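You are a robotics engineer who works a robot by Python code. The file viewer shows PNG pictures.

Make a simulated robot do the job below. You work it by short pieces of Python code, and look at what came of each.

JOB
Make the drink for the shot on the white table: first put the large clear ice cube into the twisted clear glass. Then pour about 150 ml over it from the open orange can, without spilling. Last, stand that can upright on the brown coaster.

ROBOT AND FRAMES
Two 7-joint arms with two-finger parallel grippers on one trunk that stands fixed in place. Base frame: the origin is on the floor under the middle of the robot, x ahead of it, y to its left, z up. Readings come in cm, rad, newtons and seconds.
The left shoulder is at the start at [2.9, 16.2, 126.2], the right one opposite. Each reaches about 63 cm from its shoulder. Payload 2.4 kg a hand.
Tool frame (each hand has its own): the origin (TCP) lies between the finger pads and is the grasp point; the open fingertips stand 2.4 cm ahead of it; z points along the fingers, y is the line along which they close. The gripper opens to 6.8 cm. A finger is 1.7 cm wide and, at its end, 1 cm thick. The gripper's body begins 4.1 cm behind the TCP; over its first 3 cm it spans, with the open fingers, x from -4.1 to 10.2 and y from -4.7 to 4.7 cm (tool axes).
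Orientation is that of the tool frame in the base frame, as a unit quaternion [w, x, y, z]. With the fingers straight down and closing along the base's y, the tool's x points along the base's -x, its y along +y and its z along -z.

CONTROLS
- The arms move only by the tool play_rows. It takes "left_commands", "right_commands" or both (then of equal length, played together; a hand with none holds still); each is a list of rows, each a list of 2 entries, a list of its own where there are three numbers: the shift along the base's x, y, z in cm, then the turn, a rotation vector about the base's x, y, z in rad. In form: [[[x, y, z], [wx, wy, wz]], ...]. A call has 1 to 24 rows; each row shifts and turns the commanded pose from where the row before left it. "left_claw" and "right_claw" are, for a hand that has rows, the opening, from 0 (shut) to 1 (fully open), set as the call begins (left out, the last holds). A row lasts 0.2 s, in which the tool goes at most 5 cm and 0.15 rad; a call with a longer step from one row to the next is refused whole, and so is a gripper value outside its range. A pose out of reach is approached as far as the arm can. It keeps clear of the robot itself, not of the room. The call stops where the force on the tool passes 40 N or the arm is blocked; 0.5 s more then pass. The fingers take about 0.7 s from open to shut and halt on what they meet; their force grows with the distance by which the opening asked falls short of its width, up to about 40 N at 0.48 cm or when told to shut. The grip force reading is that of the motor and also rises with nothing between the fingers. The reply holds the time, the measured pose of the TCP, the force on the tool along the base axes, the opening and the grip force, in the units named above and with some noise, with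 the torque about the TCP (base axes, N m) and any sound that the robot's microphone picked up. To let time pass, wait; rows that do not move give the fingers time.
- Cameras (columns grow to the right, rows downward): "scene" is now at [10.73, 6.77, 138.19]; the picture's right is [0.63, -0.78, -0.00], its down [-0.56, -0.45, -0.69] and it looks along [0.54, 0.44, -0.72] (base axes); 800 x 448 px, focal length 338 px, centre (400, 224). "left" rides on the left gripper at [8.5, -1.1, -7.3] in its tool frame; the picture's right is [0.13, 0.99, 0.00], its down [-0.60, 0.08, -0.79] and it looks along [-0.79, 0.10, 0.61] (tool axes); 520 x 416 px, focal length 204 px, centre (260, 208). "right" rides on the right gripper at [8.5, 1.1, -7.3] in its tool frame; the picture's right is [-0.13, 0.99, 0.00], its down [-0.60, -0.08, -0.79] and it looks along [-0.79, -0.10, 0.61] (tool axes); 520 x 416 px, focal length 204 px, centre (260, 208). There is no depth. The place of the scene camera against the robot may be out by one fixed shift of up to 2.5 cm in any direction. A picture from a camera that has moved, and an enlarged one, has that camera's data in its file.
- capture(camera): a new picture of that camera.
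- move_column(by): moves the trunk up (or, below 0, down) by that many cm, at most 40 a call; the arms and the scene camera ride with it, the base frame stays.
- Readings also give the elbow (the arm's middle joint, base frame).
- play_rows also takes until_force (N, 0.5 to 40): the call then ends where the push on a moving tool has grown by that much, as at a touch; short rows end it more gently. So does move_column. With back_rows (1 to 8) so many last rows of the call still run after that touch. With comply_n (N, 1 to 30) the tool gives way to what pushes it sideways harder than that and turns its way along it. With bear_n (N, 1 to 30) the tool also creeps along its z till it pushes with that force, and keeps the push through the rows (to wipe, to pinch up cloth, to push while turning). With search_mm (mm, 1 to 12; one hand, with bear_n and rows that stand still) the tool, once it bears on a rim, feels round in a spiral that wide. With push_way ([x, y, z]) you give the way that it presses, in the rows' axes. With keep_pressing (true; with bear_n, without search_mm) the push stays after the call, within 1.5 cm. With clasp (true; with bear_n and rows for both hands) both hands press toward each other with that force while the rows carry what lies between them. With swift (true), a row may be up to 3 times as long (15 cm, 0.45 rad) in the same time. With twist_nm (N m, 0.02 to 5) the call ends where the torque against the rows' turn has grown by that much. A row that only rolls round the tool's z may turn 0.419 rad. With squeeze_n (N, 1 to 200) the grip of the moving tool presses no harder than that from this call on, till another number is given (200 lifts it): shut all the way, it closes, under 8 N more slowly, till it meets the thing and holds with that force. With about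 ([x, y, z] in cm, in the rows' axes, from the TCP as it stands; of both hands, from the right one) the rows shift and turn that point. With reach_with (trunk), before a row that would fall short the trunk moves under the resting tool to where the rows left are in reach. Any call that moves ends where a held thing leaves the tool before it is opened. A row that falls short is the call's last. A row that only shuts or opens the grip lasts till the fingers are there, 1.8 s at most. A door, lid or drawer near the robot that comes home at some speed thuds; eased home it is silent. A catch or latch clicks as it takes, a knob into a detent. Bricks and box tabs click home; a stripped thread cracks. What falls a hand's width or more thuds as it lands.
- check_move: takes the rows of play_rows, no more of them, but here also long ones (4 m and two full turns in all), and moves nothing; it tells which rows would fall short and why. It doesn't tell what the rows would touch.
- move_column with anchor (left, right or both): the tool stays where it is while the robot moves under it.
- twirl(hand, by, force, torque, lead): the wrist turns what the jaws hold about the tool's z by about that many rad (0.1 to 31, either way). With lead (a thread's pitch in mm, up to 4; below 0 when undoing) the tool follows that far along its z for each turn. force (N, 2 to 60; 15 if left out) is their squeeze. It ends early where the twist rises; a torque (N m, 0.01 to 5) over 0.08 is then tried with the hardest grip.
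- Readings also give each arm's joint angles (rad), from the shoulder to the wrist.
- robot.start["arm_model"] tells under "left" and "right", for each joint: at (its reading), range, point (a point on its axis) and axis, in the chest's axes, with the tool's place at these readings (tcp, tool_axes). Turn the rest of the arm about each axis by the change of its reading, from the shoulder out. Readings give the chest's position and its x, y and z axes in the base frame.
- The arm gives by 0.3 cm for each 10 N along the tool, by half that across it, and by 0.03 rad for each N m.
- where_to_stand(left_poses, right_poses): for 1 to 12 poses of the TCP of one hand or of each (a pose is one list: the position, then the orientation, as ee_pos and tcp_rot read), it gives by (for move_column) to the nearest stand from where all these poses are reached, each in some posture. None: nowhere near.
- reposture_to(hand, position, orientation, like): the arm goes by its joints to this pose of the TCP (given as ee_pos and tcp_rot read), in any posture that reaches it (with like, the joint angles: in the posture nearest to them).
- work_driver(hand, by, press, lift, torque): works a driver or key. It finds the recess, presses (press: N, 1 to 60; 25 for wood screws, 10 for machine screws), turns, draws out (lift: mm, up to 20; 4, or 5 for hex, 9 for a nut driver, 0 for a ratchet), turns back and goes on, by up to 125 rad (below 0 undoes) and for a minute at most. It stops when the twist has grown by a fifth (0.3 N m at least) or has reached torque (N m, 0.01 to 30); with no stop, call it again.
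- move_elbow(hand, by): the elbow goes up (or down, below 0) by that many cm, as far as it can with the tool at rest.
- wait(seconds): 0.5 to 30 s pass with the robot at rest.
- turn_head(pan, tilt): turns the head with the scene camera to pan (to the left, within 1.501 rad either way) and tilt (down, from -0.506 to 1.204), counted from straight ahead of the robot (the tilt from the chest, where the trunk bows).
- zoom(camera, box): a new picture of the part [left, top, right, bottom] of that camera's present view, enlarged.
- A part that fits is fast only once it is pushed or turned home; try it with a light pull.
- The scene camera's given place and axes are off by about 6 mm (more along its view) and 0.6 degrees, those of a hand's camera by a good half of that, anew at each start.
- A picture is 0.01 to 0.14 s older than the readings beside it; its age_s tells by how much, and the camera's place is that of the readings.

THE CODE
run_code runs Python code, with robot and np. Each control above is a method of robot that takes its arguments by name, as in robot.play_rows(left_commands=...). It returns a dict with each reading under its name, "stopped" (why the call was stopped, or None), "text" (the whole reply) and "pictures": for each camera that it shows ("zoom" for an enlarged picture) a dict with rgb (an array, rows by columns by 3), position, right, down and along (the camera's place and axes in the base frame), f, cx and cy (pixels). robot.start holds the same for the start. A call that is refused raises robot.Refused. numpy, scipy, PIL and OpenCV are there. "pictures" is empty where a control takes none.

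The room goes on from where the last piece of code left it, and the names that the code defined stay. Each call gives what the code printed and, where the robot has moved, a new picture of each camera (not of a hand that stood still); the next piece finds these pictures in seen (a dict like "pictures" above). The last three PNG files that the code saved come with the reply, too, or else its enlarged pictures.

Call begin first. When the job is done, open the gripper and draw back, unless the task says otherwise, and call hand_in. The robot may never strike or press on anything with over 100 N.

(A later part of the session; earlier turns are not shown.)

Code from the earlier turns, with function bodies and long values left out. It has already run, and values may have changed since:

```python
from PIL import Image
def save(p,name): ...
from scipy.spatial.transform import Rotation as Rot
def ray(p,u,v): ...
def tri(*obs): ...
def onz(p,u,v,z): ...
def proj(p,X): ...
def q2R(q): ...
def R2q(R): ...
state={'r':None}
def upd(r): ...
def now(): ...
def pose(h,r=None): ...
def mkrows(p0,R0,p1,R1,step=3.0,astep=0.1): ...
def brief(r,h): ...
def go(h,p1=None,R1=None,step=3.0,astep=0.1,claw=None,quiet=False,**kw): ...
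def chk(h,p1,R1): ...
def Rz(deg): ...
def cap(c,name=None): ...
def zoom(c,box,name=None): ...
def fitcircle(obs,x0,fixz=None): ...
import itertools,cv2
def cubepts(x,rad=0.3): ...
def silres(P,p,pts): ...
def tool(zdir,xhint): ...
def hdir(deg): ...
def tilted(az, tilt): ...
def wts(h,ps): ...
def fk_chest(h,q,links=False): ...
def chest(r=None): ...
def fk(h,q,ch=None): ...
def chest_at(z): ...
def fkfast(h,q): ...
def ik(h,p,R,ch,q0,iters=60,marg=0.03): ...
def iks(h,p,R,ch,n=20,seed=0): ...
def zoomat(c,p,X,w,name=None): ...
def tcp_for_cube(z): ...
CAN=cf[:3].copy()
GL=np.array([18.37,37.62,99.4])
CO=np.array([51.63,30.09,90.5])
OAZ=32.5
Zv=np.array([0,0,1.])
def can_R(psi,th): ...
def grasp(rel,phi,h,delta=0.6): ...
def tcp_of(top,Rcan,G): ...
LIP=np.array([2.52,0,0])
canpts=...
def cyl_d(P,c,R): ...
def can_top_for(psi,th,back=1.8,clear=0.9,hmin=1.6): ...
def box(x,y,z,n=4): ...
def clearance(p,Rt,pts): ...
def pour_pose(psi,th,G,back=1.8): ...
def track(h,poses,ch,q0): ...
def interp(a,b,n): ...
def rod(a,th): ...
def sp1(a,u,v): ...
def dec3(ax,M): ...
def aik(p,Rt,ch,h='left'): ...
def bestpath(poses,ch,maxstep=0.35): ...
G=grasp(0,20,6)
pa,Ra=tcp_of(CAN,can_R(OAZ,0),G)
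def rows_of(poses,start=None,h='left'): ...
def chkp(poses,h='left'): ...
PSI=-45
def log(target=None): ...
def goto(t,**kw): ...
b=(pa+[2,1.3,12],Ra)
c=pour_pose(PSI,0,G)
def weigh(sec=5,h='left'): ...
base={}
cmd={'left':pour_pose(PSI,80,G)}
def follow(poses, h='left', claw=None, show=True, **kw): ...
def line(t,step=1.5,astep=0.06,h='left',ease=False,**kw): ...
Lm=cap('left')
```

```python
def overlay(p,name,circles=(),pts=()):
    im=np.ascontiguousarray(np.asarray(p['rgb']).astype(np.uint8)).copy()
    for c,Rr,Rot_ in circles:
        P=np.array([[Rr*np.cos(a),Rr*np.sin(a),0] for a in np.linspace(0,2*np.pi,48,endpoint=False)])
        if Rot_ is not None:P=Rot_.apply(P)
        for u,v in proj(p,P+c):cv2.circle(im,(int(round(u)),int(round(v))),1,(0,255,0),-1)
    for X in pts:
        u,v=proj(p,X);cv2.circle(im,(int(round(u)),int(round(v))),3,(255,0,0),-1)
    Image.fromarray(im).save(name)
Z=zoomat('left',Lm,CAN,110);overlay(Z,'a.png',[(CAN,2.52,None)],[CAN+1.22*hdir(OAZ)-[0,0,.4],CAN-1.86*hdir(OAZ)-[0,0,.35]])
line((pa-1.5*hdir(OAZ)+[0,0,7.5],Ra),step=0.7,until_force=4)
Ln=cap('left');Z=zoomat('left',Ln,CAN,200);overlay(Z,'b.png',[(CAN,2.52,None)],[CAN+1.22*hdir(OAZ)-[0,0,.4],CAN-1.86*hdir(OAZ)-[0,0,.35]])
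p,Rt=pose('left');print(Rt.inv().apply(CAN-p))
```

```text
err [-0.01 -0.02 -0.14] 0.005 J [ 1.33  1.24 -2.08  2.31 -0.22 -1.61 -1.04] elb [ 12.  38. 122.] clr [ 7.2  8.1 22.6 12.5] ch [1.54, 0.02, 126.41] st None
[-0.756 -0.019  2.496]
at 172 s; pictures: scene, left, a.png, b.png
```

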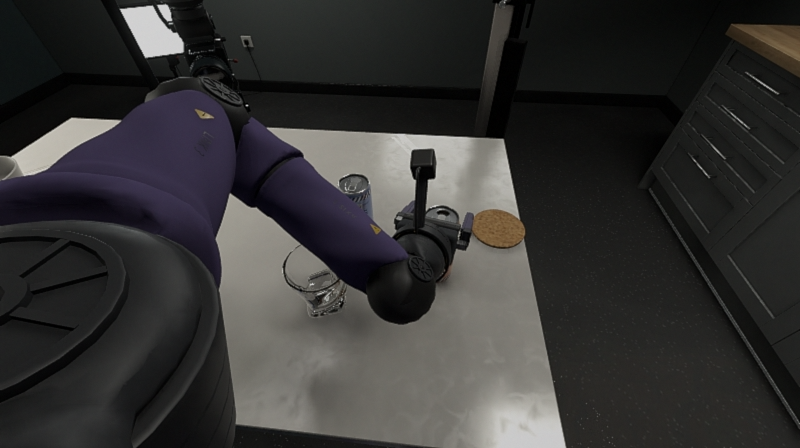

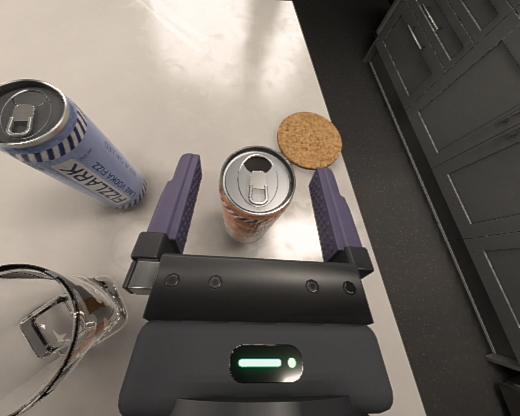

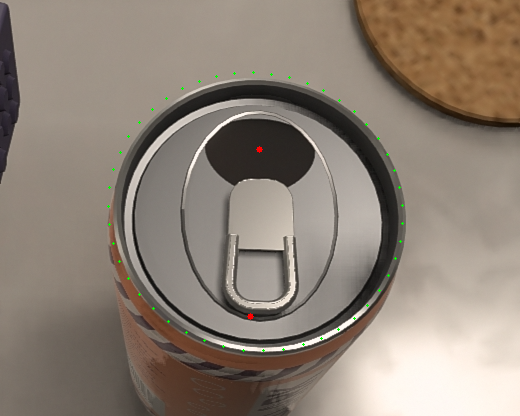

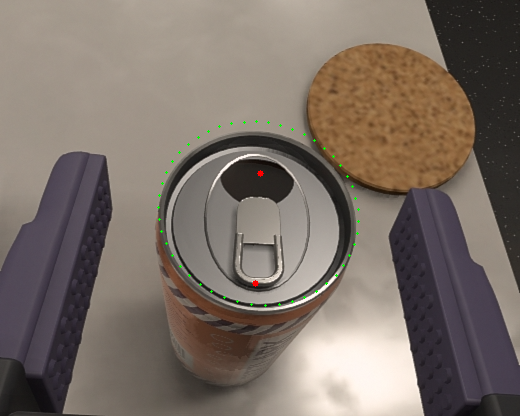

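```python
r=line((pa-1.5*hdir(OAZ)+[0,0,3.5],Ra),step=0.5,until_force=3)
if not r['stopped']:r=line((pa-1.2*hdir(OAZ),Ra),step=0.5,until_force=3)
if not r['stopped']:r=line((pa-0.2*hdir(OAZ),Ra),step=0.3,until_force=3)
brief(r,'left')
Lo=cap('left');overlay(Lo,'b.png',[(CAN,2.52,None)],[CAN+1.22*hdir(OAZ)-[0,0,.4],CAN-1.86*hdir(OAZ)-[0,0,.35]])
p,Rt=pose('left');print(Rt.inv().apply(CAN-p))
```

```text
err [ 0.11 -0.06 -0.12] 0.005 J [ 1.22  1.14 -2.1   2.16 -0.29 -1.6  -0.93] elb [ 14.  37. 120.] clr [ 6.1  8.  22.6  8.6] ch [1.53, 0.02, 126.41] st None
err [ 0.15 -0.21 -0.15] 0.005 J [ 1.12  1.05 -2.1   2.   -0.32 -1.57 -0.83] elb [ 15.  36. 119.] clr [ 6.2  8.1 22.8  5. ] ch [1.55, 0.01, 126.41] st None
err [ 0.16 -0.03 -0.07] 0.008 J [ 1.13  1.05 -2.09  1.97 -0.31 -1.53 -0.84] elb [ 15.  36. 119.] clr [ 6.1  7.7 22.9  5.1] ch [1.54, 0.02, 126.41] st None
left t 177.2 pos [34.9, 29.83, 97.57] q [-0.157, 0.787, 0.228, 0.551] F [0.7, 0.4, 1.0] gap 6.74 grip 0.2 elbow [15.12, 35.87, 118.98] J [1.134, 1.054, -2.094, 1.97, -0.309, -1.531, -0.838] stopped None
[ 5.726 -0.096 -1.405]
at 177 s; pictures: scene, left, b.png
```

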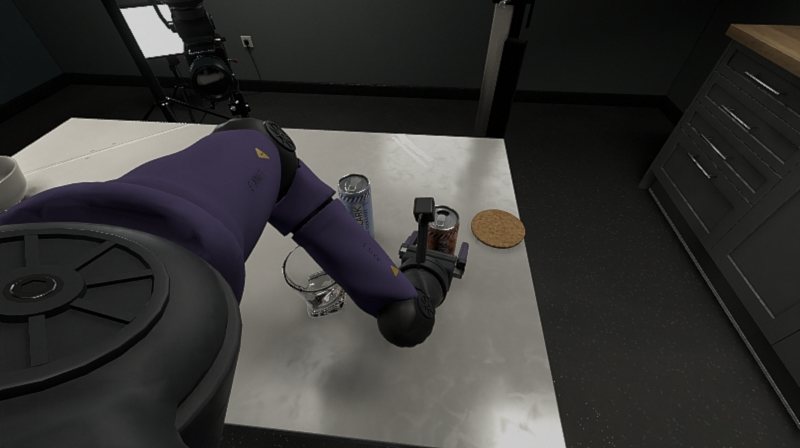

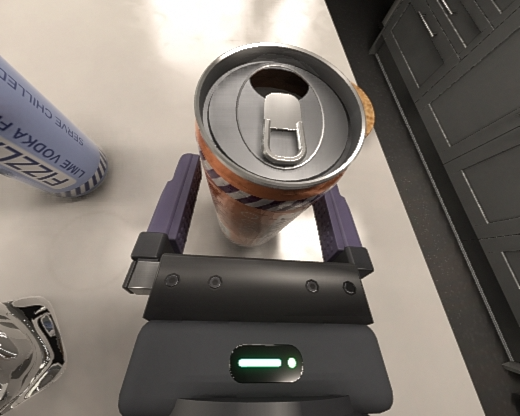

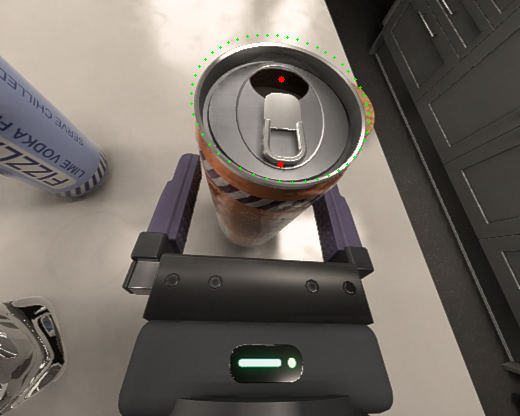

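```python
W0=weigh(30);print('empty',W0)
r=upd(robot.play_rows(left_commands=[[[0,0,0],[0,0,0]]]*6,left_claw=0,squeeze_n=16));brief(r,'left')
pg,Rg=pose('left');Lp=cap('left','a.png')
line((cmd['left'][0]+[0,0,2],Ra),step=0.4,ease=True);brief(state['r'],'left')
Lq=cap('left')
W1=[weigh(30) for k in range(2)];print('full',W1)
brief(state['r'],'left')
```

```text
empty [0.02 0.04 0.  ]
left t 209.5 pos [34.88, 29.87, 97.59] q [-0.159, 0.787, 0.228, 0.55] F [-0.6, 0.0, -0.4] gap 4.98 grip 15.1 elbow [14.78, 36.05, 118.75] J [1.185, 1.049, -2.149, 1.983, -0.291, -1.543, -0.822] stopped None
err [ 0.1  -0.   -0.09] 0.007 J [ 1.23  1.1  -2.13  2.07 -0.27 -1.55 -0.88] elb [ 14.  37. 120.] clr [ 6.   7.7 22.9  7.1] ch [1.43, 0.02, 126.11] st None
left t 211.4 pos [34.84, 29.86, 99.55] q [-0.158, 0.788, 0.228, 0.55] F [0.2, 0.2, -2.1] gap 4.98 grip 14.4 elbow [14.11, 36.78, 119.74] J [1.232, 1.105, -2.133, 2.072, -0.274, -1.553, -0.883] stopped None
full [array([-0.05,  0.  , -2.43]), array([-0.01,  0.01, -2.47])]
left t 271.4 pos [34.84, 29.85, 99.54] q [-0.158, 0.788, 0.228, 0.55] F [-0.1, -0.4, -3.0] gap 4.98 grip 14.7 elbow [14.11, 36.78, 119.74] J [1.232, 1.105, -2.133, 2.072, -0.274, -1.555, -0.883] stopped None
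at 271 s; pictures: scene, left, a.png
```

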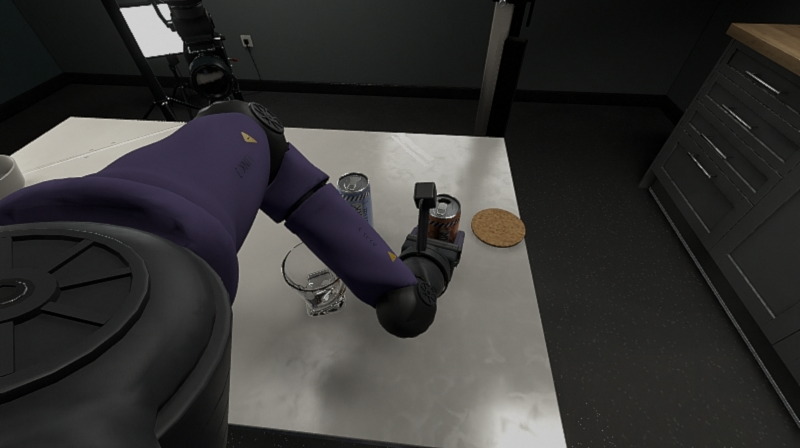

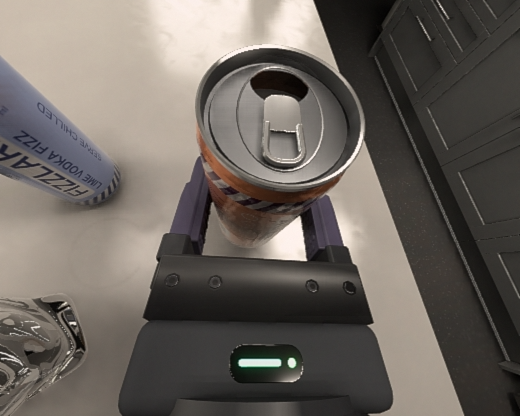

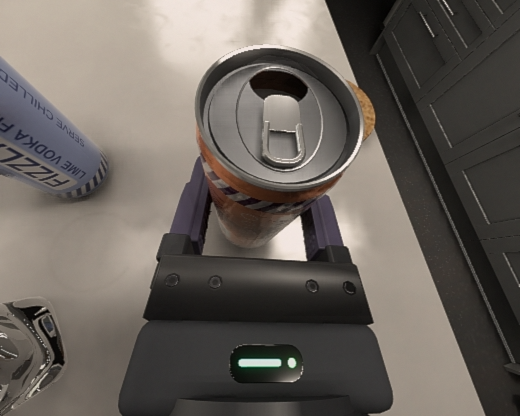

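```python
Rcan0=can_R(OAZ+1.5,0);top0=CAN-0.1*hdir(OAZ)
G=(Rcan0.inv().apply(pg-top0),Rcan0.inv()*Rg);print(G[0],G[1].as_matrix())
HH={th:can_top_for(0,th,back=1.8,clear=1.15,hmin=1.9)[1] for th in range(0,96,5)};print(HH)
c=pour_pose(PSI,0,G);c=(c[0]+[0,0,1.3],c[1]);b=(pa+[2,1.3,12.3],Ra)
print(c[0],chkp([b,c]+[pour_pose(PSI,th,G) for th in (10,20,30,40,50,60,70,80,90,60,30,0)]))
r=line(b,step=1.0,ease=True)
if not r['stopped']:r=line(interp(b,c,2)[0],step=0.9,astep=0.045,ease=True)
cap('scene','a.png')
```

```text
[-0.543 -0.057 -5.84 ] [[ 0.344 -0.03   0.939]
 [-0.01  -1.    -0.028]
 [ 0.939  0.001 -0.344]]
{0: np.float64(14.550000000000011), 5: np.float64(14.550000000000011), 10: np.float64(14.400000000000011), 15: np.float64(14.050000000000011), 20: np.float64(11.55000000000001), 25: np.float64(9.150000000000006), 30: np.float64(7.500000000000005), 35: np.float64(6.300000000000004), 40: np.float64(5.400000000000003), 45: np.float64(4.700000000000003), 50: np.float64(4.100000000000001), 55: np.float64(3.6000000000000014), 60: np.float64(3.1500000000000012), 65: np.float64(2.750000000000001), 70: np.float64(2.45), 75: np.float64(2.1), 80: np.float64(1.9), 85: np.float64(1.9), 90: np.float64(1.9), 95: np.float64(1.9)}
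[ 14.891  41.018 109.41 ] every row is in reach
err [ 0.   -0.   -0.14] 0.007 J [ 1.5   1.34 -1.97  2.29 -0.03 -1.47 -1.23] elb [ 11.  39. 124.] clr [11.2  8.8 22.8 17.4] ch [1.42, 0.03, 126.11] st None
err [-0.06 -0.06 -0.19] 0.004 J [ 1.72  2.28 -2.11  2.22 -0.7   0.1  -1.25] elb [-11.  36. 123.] clr [ 7.6  4.8 17.3 17. ] ch [1.31, 0.16, 125.86] st None
at 280 s; pictures: scene, left, a.png
```

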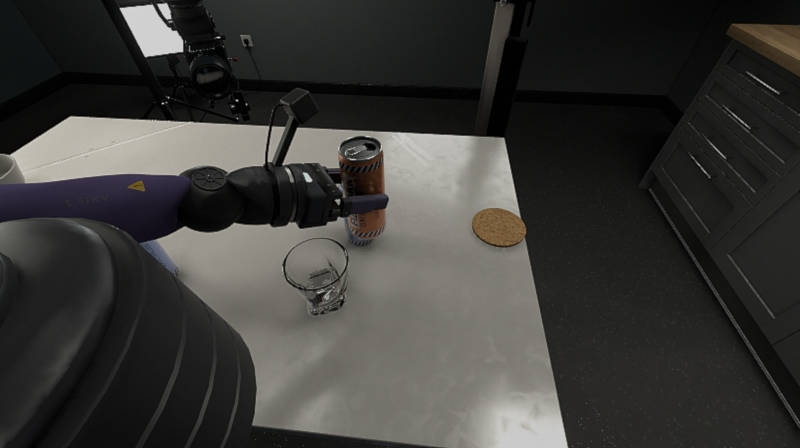

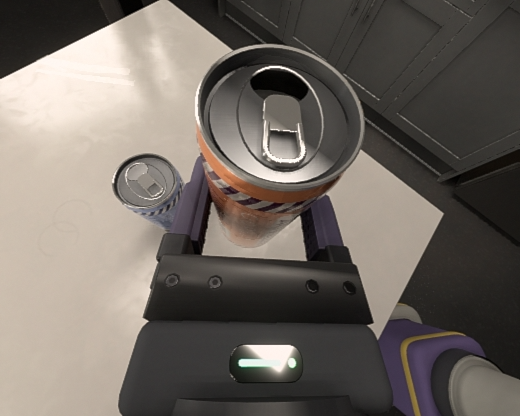

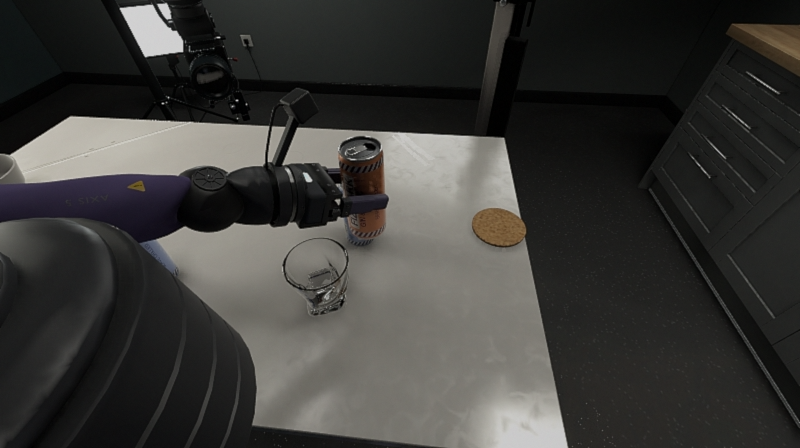

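```python
HH[0]=15.85;HH[5]=15.6;HH[10]=15.1;HH[15]=14.1
r=line(pour_pose(PSI,0,G),step=0.9,astep=0.045,ease=True)
W2=weigh(30);print('full',W2)
TH=0
def tilt_to(th,rate=1.0,**kw):
    global TH
    n=int(np.ceil(abs(th-TH)/rate))
    r=follow([pour_pose(PSI,t,G) for t in np.linspace(TH,th,n+1)[1:]],**kw);TH=th;return r
def lipinfo():
    p,Rt=pose('left');Rcn=Rt*G[1].inv();top=p-Rcn.apply(G[0]);lip=top+Rcn.apply(LIP)
    print('tilt %.1f'%np.degrees(np.arccos(Rcn.apply(Zv)[2])),'lip-glass',(lip-GL).round(2),'can clearance %.2f'%cyl_d(top+Rcn.apply(canpts),GL,4.62).min())
    return top,Rcn
r=tilt_to(20,0.84);top,Rcn=lipinfo()
Sx=cap('scene');Z=zoomat('scene',Sx,GL+[-1,1,2],330);overlay(Z,'a.png',[(GL,4.62,None),(top,2.52,Rcn)])
print(weigh(5))
```

```text
err [-0.   -0.06 -0.05] 0.007 J [ 1.92  2.29 -2.02  1.48 -0.52  1.48 -1.77] elb [-10.  36. 121.] clr [ 8.3  9.3  7.2 16.9] ch [1.27, 0.19, 125.94] st None
full [-0.02 -0.03 -2.45]
err [-0.09  0.04 -0.11] 0.010 J [ 1.73  2.26 -1.93  1.57 -0.75  1.34 -1.71] elb [-10.  36. 123.] clr [ 4.9  9.4  9.3 14.1] ch [1.27, 0.19, 125.94] st None
tilt 20.3 lip-glass [-1.31  1.33 11.41] can clearance 1.24
[ 0.07  0.16 -2.43]
at 325 s; pictures: scene, left, a.png
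```

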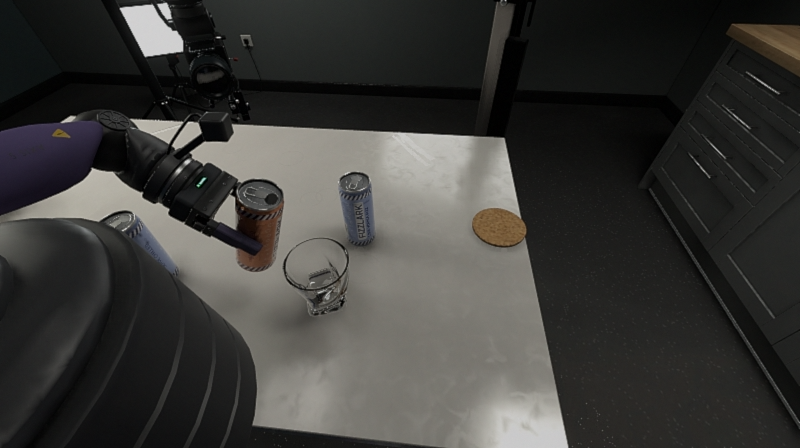

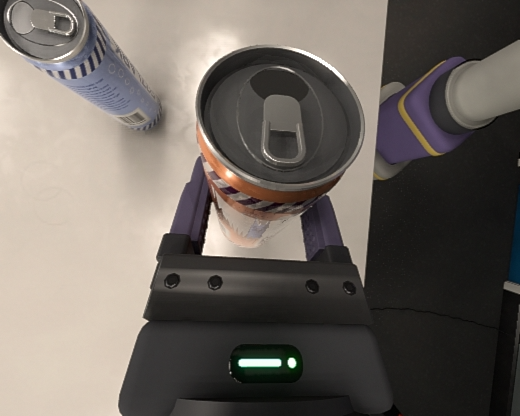

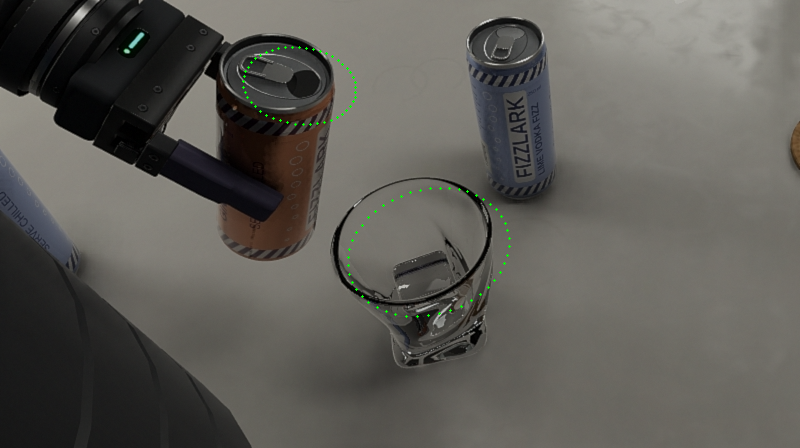

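```python
def keep(th,rl=1.93,Rr=2.6,H=12.6):
    x=np.linspace(-Rr,Rr,2001);w=2*np.sqrt(np.maximum(Rr**2-x**2,0))
    hgt=np.clip(H+(x-rl)*np.tan(np.radians(th)),0,H);return (w*hgt).sum()*(x[1]-x[0])
for th in (20,30,35,40,45,50,55,60,65,70,72,74,76,78,80,82):print(th,round(keep(th)),round(keep(th,2.4)),end=' | ')
print()
def snap(name):
    Z=zoomat('scene',Sx,GL+[-1.5,1,0],220);save(Z,name);return Z
r=tilt_to(32,1.0);lipinfo();snap('a.png');print(weigh(3))
r=tilt_to(42,1.25);lipinfo();snap('b.png');cap('left','c.png');print(weigh(5))
```

```text
20 253 249 | 30 244 238 | 35 239 232 | 40 233 225 | 45 226 217 | 50 218 207 | 55 208 195 | 60 196 179 | 65 179 158 | 70 154 128 | 72 141 113 | 74 126 99 | 76 112 84 | 78 97 70 | 80 83 56 | 82 69 43 | 
err [-0.   -0.12 -0.18] 0.007 J [ 1.68  2.23 -1.98  1.62 -0.92  1.21 -1.65] elb [-10.  37. 124.] clr [ 2.1  9.8  8.7 10.4] ch [1.28, 0.19, 125.94] st None
tilt 31.9 lip-glass [-1.26  1.18  6.85] can clearance 1.02
[ 0.01 -0.03 -2.63]
err [-0.07 -0.16 -0.08] 0.005 J [ 1.56  2.21 -1.93  1.72 -1.07  1.12 -1.52] elb [-10.  37. 125.] clr [ 1.8 10.5  9.5  9.5] ch [1.27, 0.18, 125.95] st None
tilt 42.0 lip-glass [-1.34  1.11  5.04] can clearance 1.08
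[-0.08 -0.03 -2.38]
at 338 s; pictures: scene, left, a.png, b.png, c.png
```

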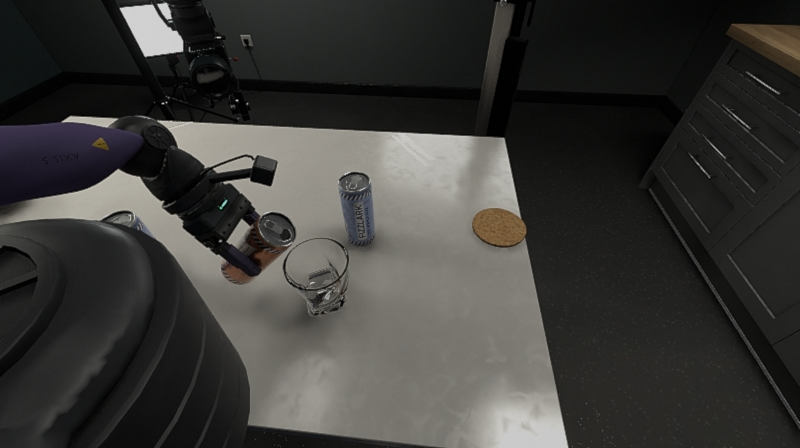

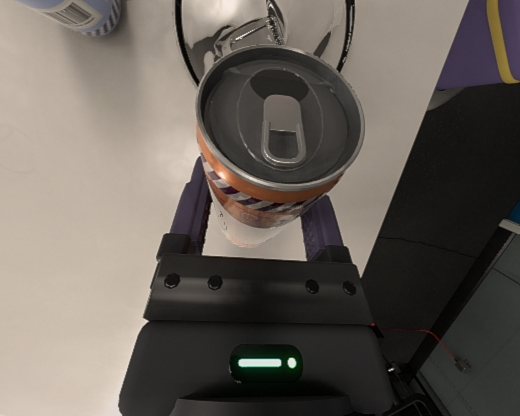

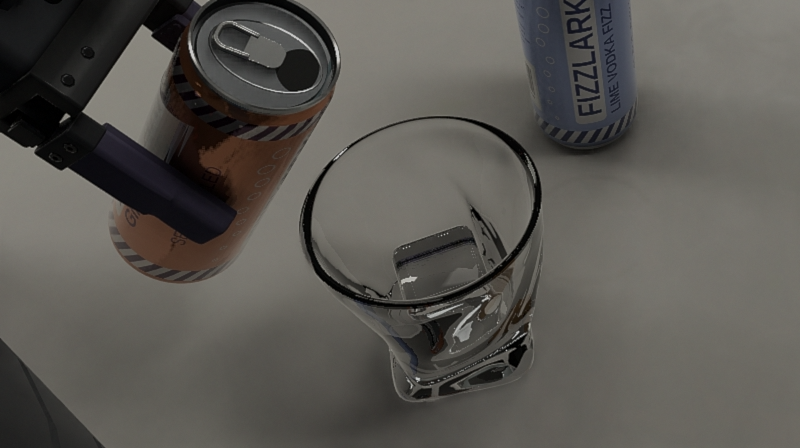

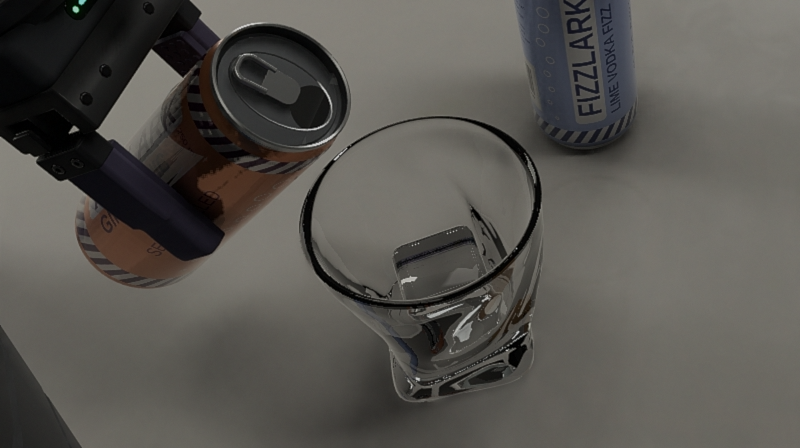

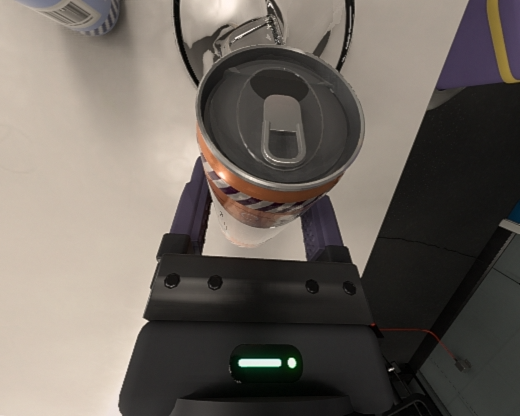

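```python
r=tilt_to(56,1.0);snap('a.png');cap('left','b.png');lipinfo()
print(weigh(3));print(weigh(10));snap('c.png');
```

```text
err [-0.16 -0.08 -0.05] 0.003 J [ 1.39  2.18 -1.82  1.86 -1.31  1.06 -1.25] elb [ -8.  37. 128.] clr [ 2.5  9.3 10.7  9.5] ch [1.28, 0.17, 125.95] st None
tilt 55.9 lip-glass [-1.44  1.19  3.47] can clearance 1.18
[-0.15 -0.11 -2.33]
[-0.05 -0.05 -2.35]
at 355 s; pictures: scene, left, a.png, b.png, c.png
```

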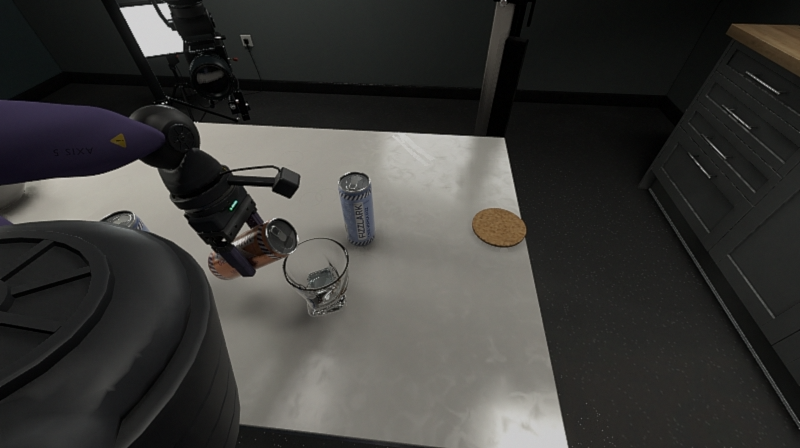

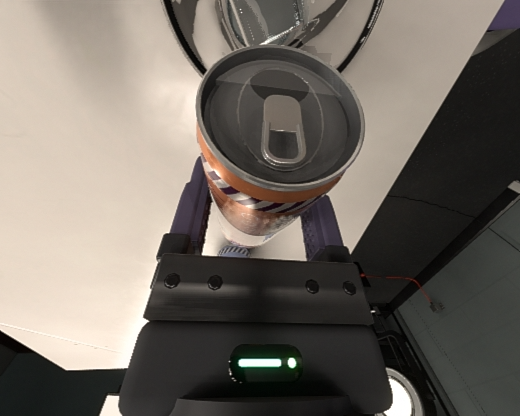

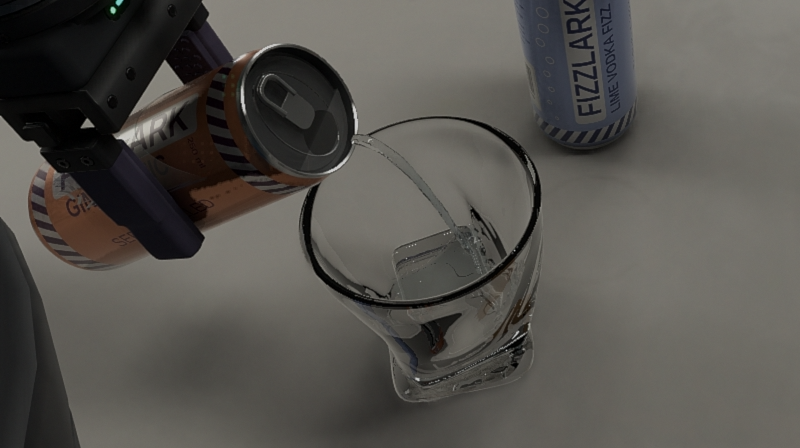

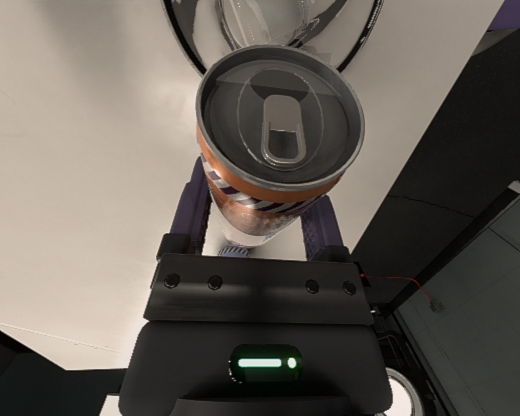

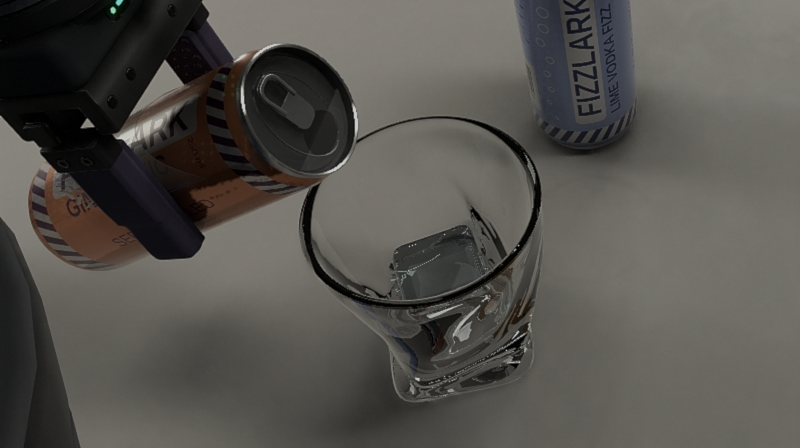

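```python
def poured(sec=20):
    w=weigh(sec);print('F',w,'poured ml %.0f'%((w[2]+2.45)/9.81*1000));return w
r=tilt_to(68,0.5);snap('a.png');lipinfo()
weigh(4);poured(25);snap('c.png');
```

```text
err [-0.1  -0.01 -0.04] 0.010 J [ 1.31  2.12 -1.73  1.96 -1.52  1.14 -0.99] elb [ -7.  38. 129.] clr [ 3.1  8.2 11.7 10. ] ch [1.3, 0.24, 126.05] st None
tilt 67.9 lip-glass [-1.37  1.26  2.54] can clearance 1.17
F [-0.01 -0.04 -2.05] poured ml 41
at 390 s; pictures: scene, left, a.png, c.png
```

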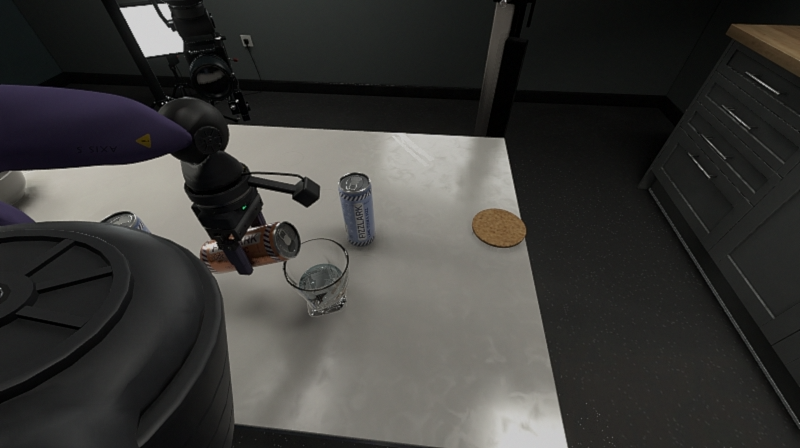

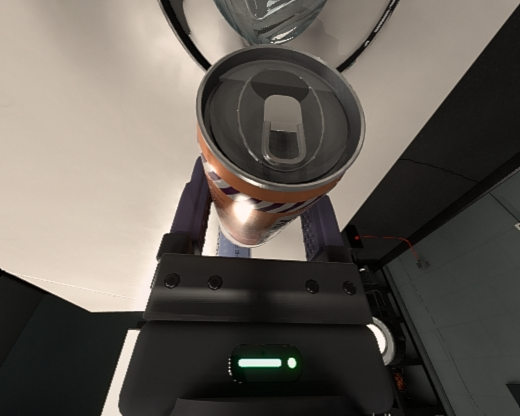

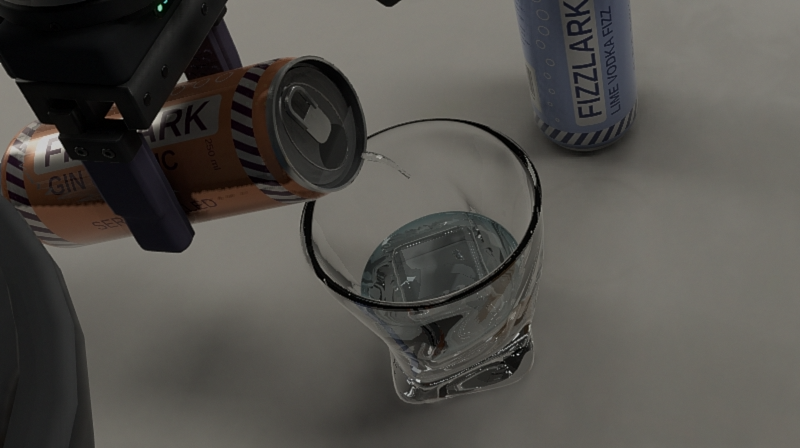

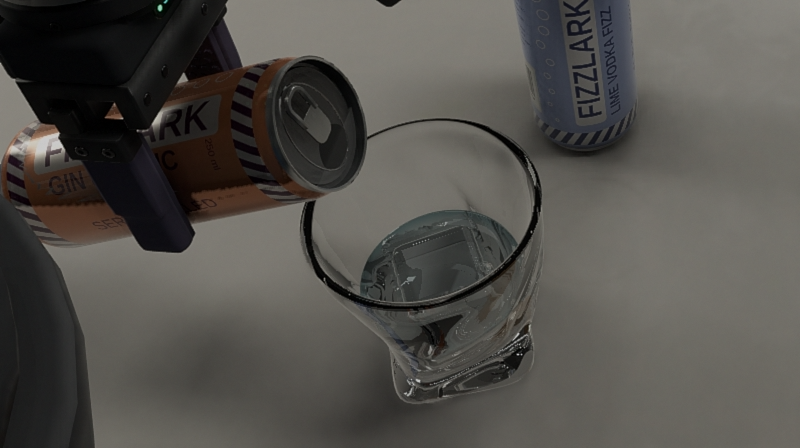

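```python
for rl in (1.0,1.2,1.4):print(rl,[(th,round(238-keep(th,rl))) for th in (56,68,74,77,80,82,84,86)])
r=tilt_to(77,0.375);snap('a.png');lipinfo()
weigh(4);poured(30);snap('c.png');
```

```text
1.0 [(56, 7), (68, 32), (74, 57), (77, 76), (80, 97), (82, 112), (84, 126), (86, 140)]
1.2 [(56, 12), (68, 40), (74, 68), (77, 88), (80, 110), (82, 124), (84, 139), (86, 153)]
1.4 [(56, 17), (68, 49), (74, 80), (77, 101), (80, 123), (82, 137), (84, 151), (86, 165)]
err [-0.03 -0.04  0.03] 0.009 J [ 1.23  2.07 -1.65  2.03 -1.66  1.24 -0.81] elb [ -6.  38. 129.] clr [ 3.3  7.7 13.  10.5] ch [1.32, 0.23, 126.05] st None
tilt 77.2 lip-glass [-1.3   1.24  2.02] can clearance 1.21
F [-0.01  0.04 -1.43] poured ml 104
at 429 s; pictures: scene, left, a.png, c.png
```

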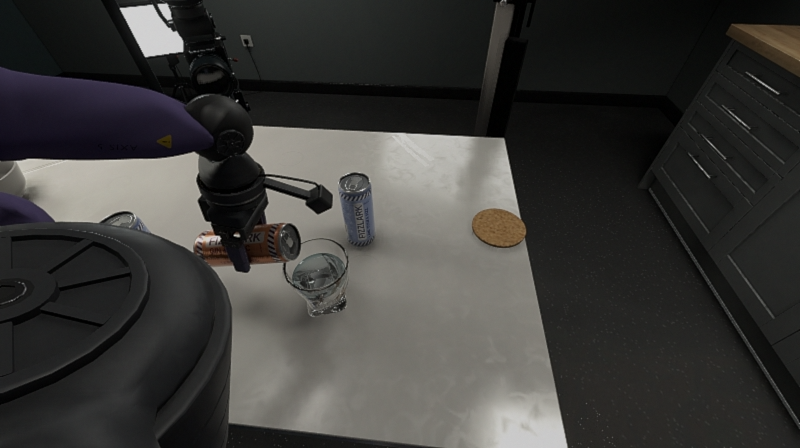

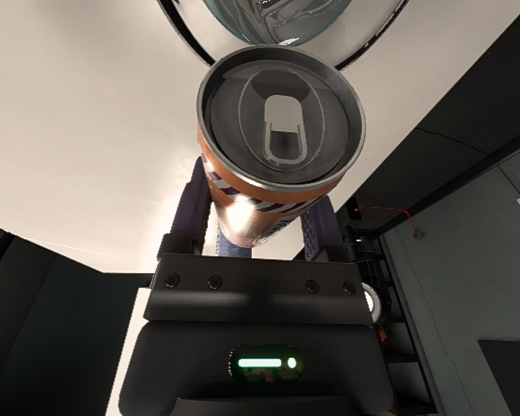

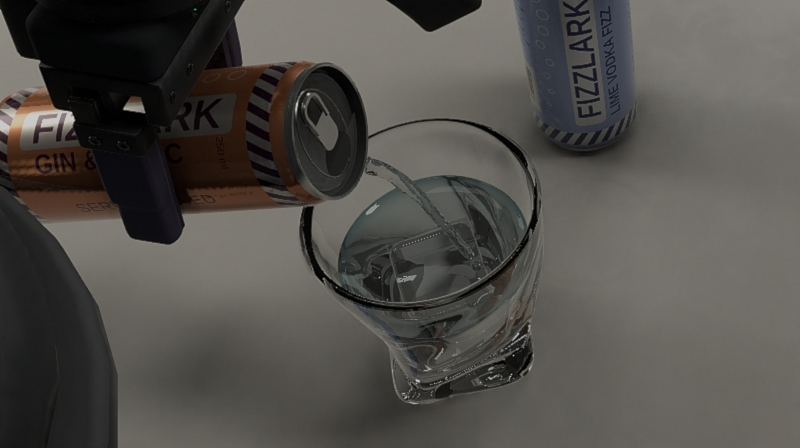

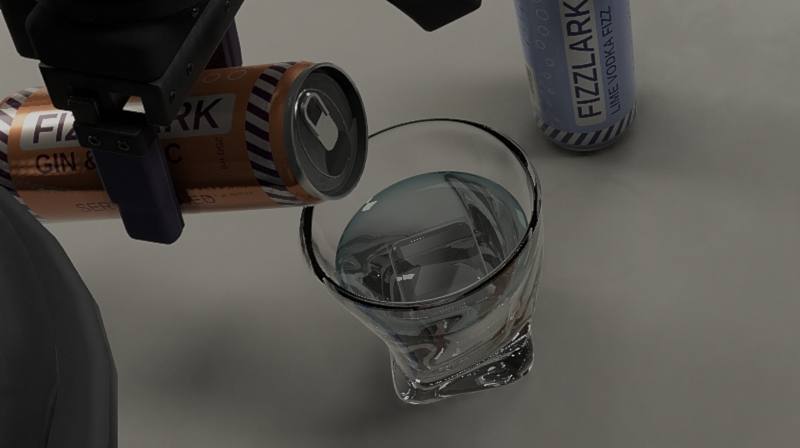

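```python
r=tilt_to(80.5,0.25);snap('a.png');lipinfo()
weigh(4);poured(30);poured(30);snap('c.png');
```

```text
err [-0.02 -0.05  0.03] 0.008 J [ 1.21  2.05 -1.62  2.05 -1.7   1.29 -0.74] elb [ -5.  39. 129.] clr [ 3.5  7.6 13.5 10.7] ch [1.32, 0.22, 126.05] st None
tilt 80.6 lip-glass [-1.29  1.23  1.92] can clearance 1.28
F [ 0.02 -0.01 -1.27] poured ml 120
F [ 0.01  0.05 -1.24] poured ml 123
at 497 s; pictures: scene, left, a.png, c.png
```

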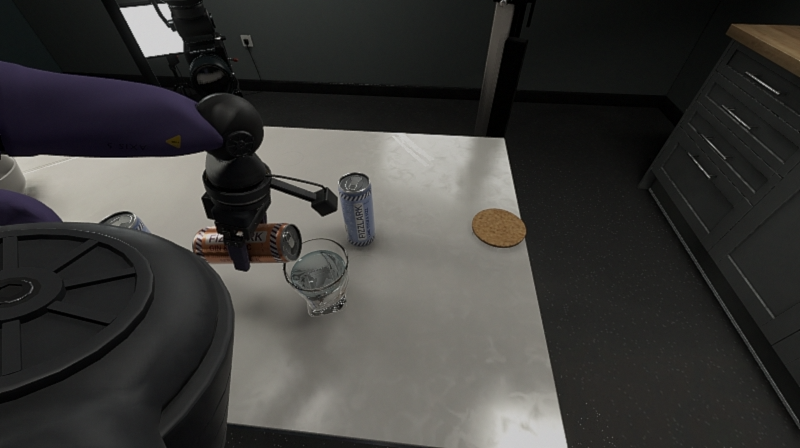

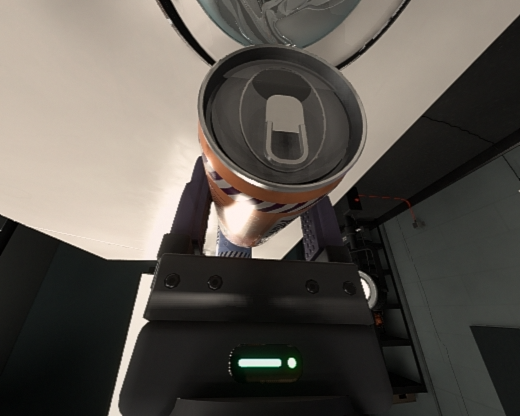

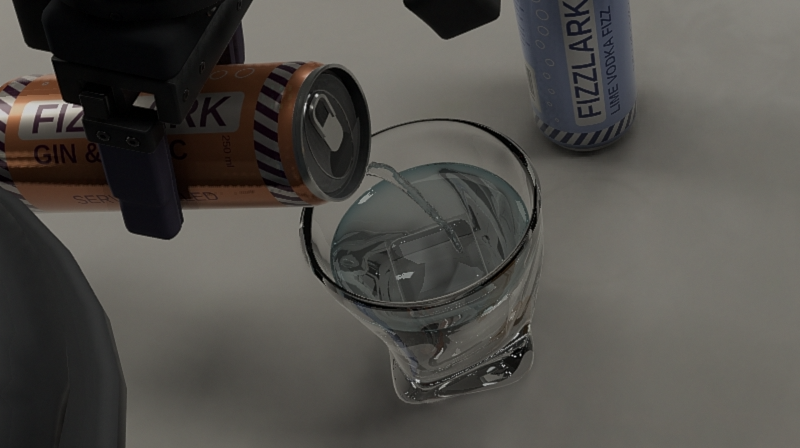

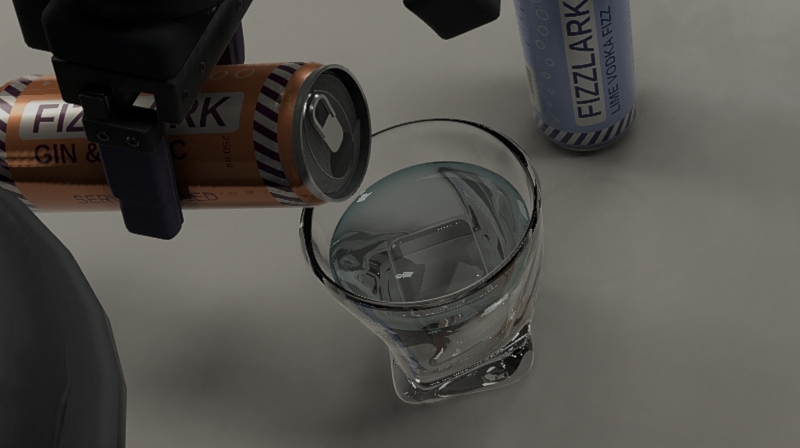

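```python
r=tilt_to(84.5,0.25);snap('a.png');lipinfo()
weigh(4);poured(30);poured(30);snap('c.png');
```

```text
err [ 0.08 -0.12  0.14] 0.008 J [ 1.19  2.02 -1.57  2.07 -1.75  1.36 -0.68] elb [ -4.  39. 129.] clr [ 3.6  7.6 14.4 11.2] ch [1.33, 0.21, 126.05] st None
tilt 84.6 lip-glass [-1.21  1.14  2.03] can clearance 1.60
F [ 0.04 -0.01 -0.92] poured ml 156
F [-0.04 -0.02 -0.94] poured ml 154
at 565 s; pictures: scene, left, a.png, c.png
```

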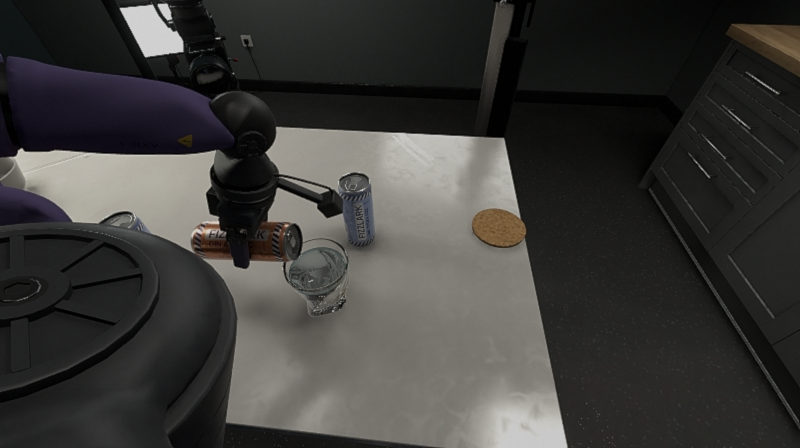

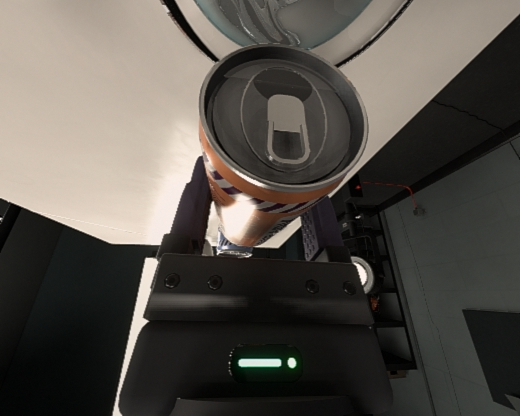

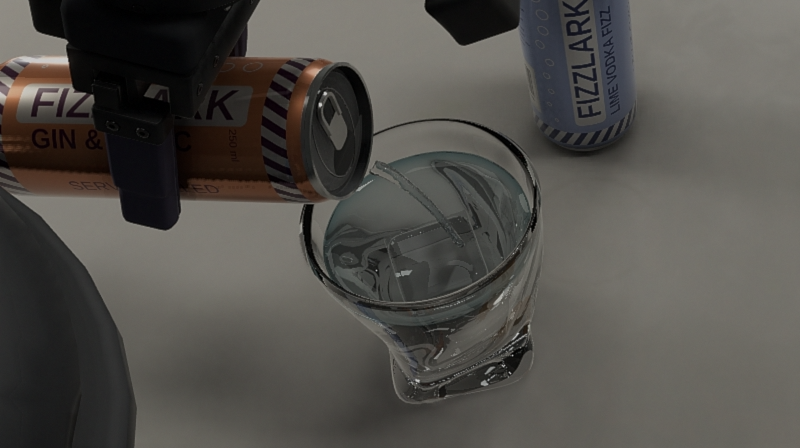

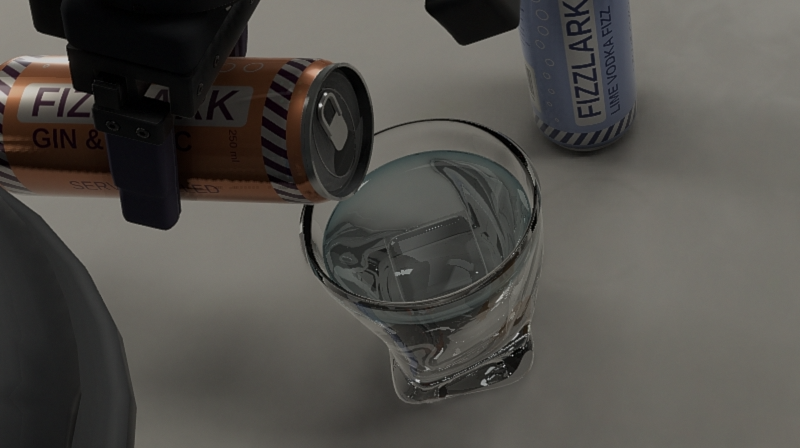

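```python
for k in HH:
    if k<=75:HH[k]=HH[k]+0.7
r=tilt_to(60,1.1);lipinfo()
if not r['stopped']:r=tilt_to(30,1.3);lipinfo()
if not r['stopped']:r=tilt_to(0,1.3);lipinfo()
poured(30);poured(30);snap('c.png');
```

```text
err [ 0.01  0.01 -0.  ] 0.009 J [ 1.36  2.17 -1.75  1.9  -1.38  1.11 -1.15] elb [ -8.  37. 128.] clr [ 3.   9.1 11.3 10.3] ch [1.18, 0.24, 125.98] st None
tilt 60.5 lip-glass [-1.26  1.28  3.79] can clearance 1.76
err [ 0.   -0.36  0.02] 0.009 J [ 1.66  2.26 -1.93  1.65 -0.9   1.23 -1.64] elb [-10.  36. 124.] clr [ 2.8  9.7  9.4 11.6] ch [1.16, 0.2, 125.73] st None
tilt 30.5 lip-glass [-1.24  0.9   8.17] can clearance 1.32
err [ 0.15 -0.1   0.19] 0.015 J [ 1.86  2.29 -1.96  1.52 -0.51  1.47 -1.75] elb [-10.  36. 121.] clr [ 9.2  9.6  8.3 17.9] ch [1.16, 0.21, 125.73] st None
tilt 0.9 lip-glass [-1.05  1.12 16.69] can clearance 3.29
F [ 0.02  0.03 -0.96] poured ml 152
F [-0.03 -0.01 -1.01] poured ml 147
at 640 s; pictures: scene, left, c.png
```

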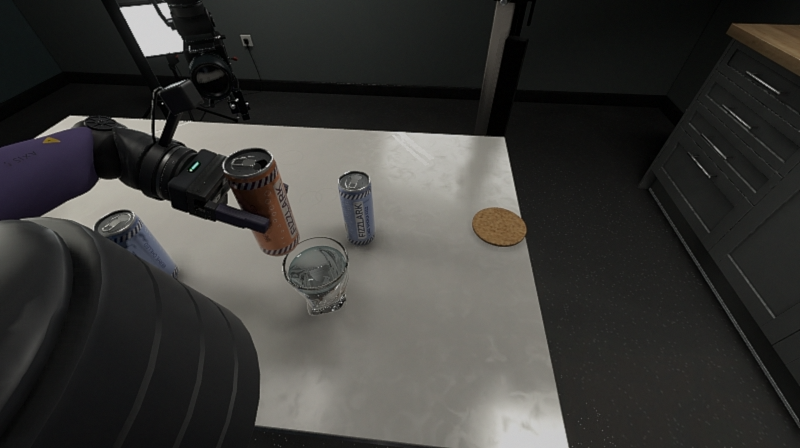

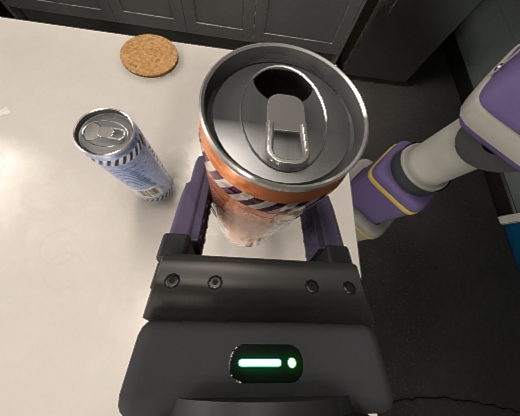

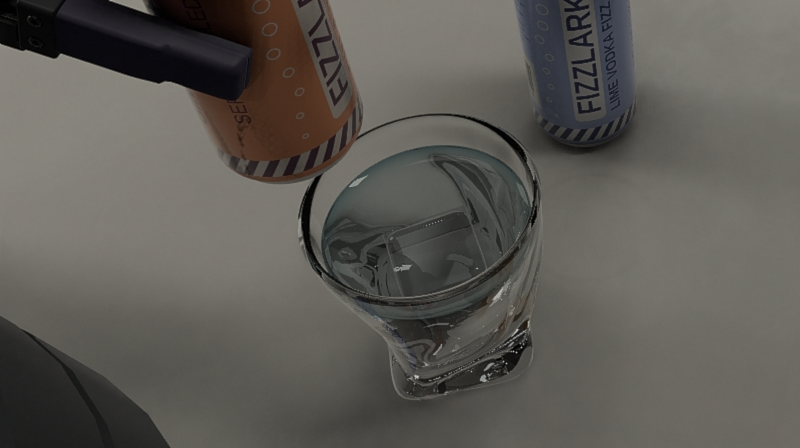

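```python
c2=cmd['left'];b2=(b[0]+[0,0,0.6],b[1])
def place(z,az=22):return tcp_of(np.array([CO[0],CO[1],z+13.43]),can_R(az,0),G)
print(chkp([b2,place(100),place(90.3)]))
r=line(b2,step=1.2,astep=0.06,ease=True)
if not r['stopped']:r=line(place(98),step=1.2,ease=True)
if not r['stopped']:r=line(place(93),step=1.0,ease=True)
Lr=cap('left');overlay(Lr,'a.png',[(CO,5.0,None)])
Sy=cap('scene');Z=zoomat('scene',Sy,CO+[0,0,5],220,'b.png')
```

```text
every row is in reach
err [ 0.26 -0.03  0.01] 0.018 J [ 1.29  1.36 -1.7   2.3  -0.01 -1.46 -1.31] elb [ 10.  39. 124.] clr [12.   9.3 21.9 18.1] ch [1.42, 0.04, 126.14] st None
err [ 0.15 -0.11  0.01] 0.018 J [ 1.25  0.94 -1.66  1.51 -0.02 -0.9  -1.36] elb [ 18.  34. 120.] clr [13.3 13.3 26.7 13.2] ch [1.53, 0.14, 126.13] st None
err [ 0.07 -0.06  0.03] 0.019 J [ 1.16  0.85 -1.7   1.35 -0.17 -0.84 -1.19] elb [ 19.  32. 118.] clr [10.7 11.7 27.   8.2] ch [1.52, 0.04, 126.17] st None
at 654 s; pictures: scene, left, a.png, b.png
```

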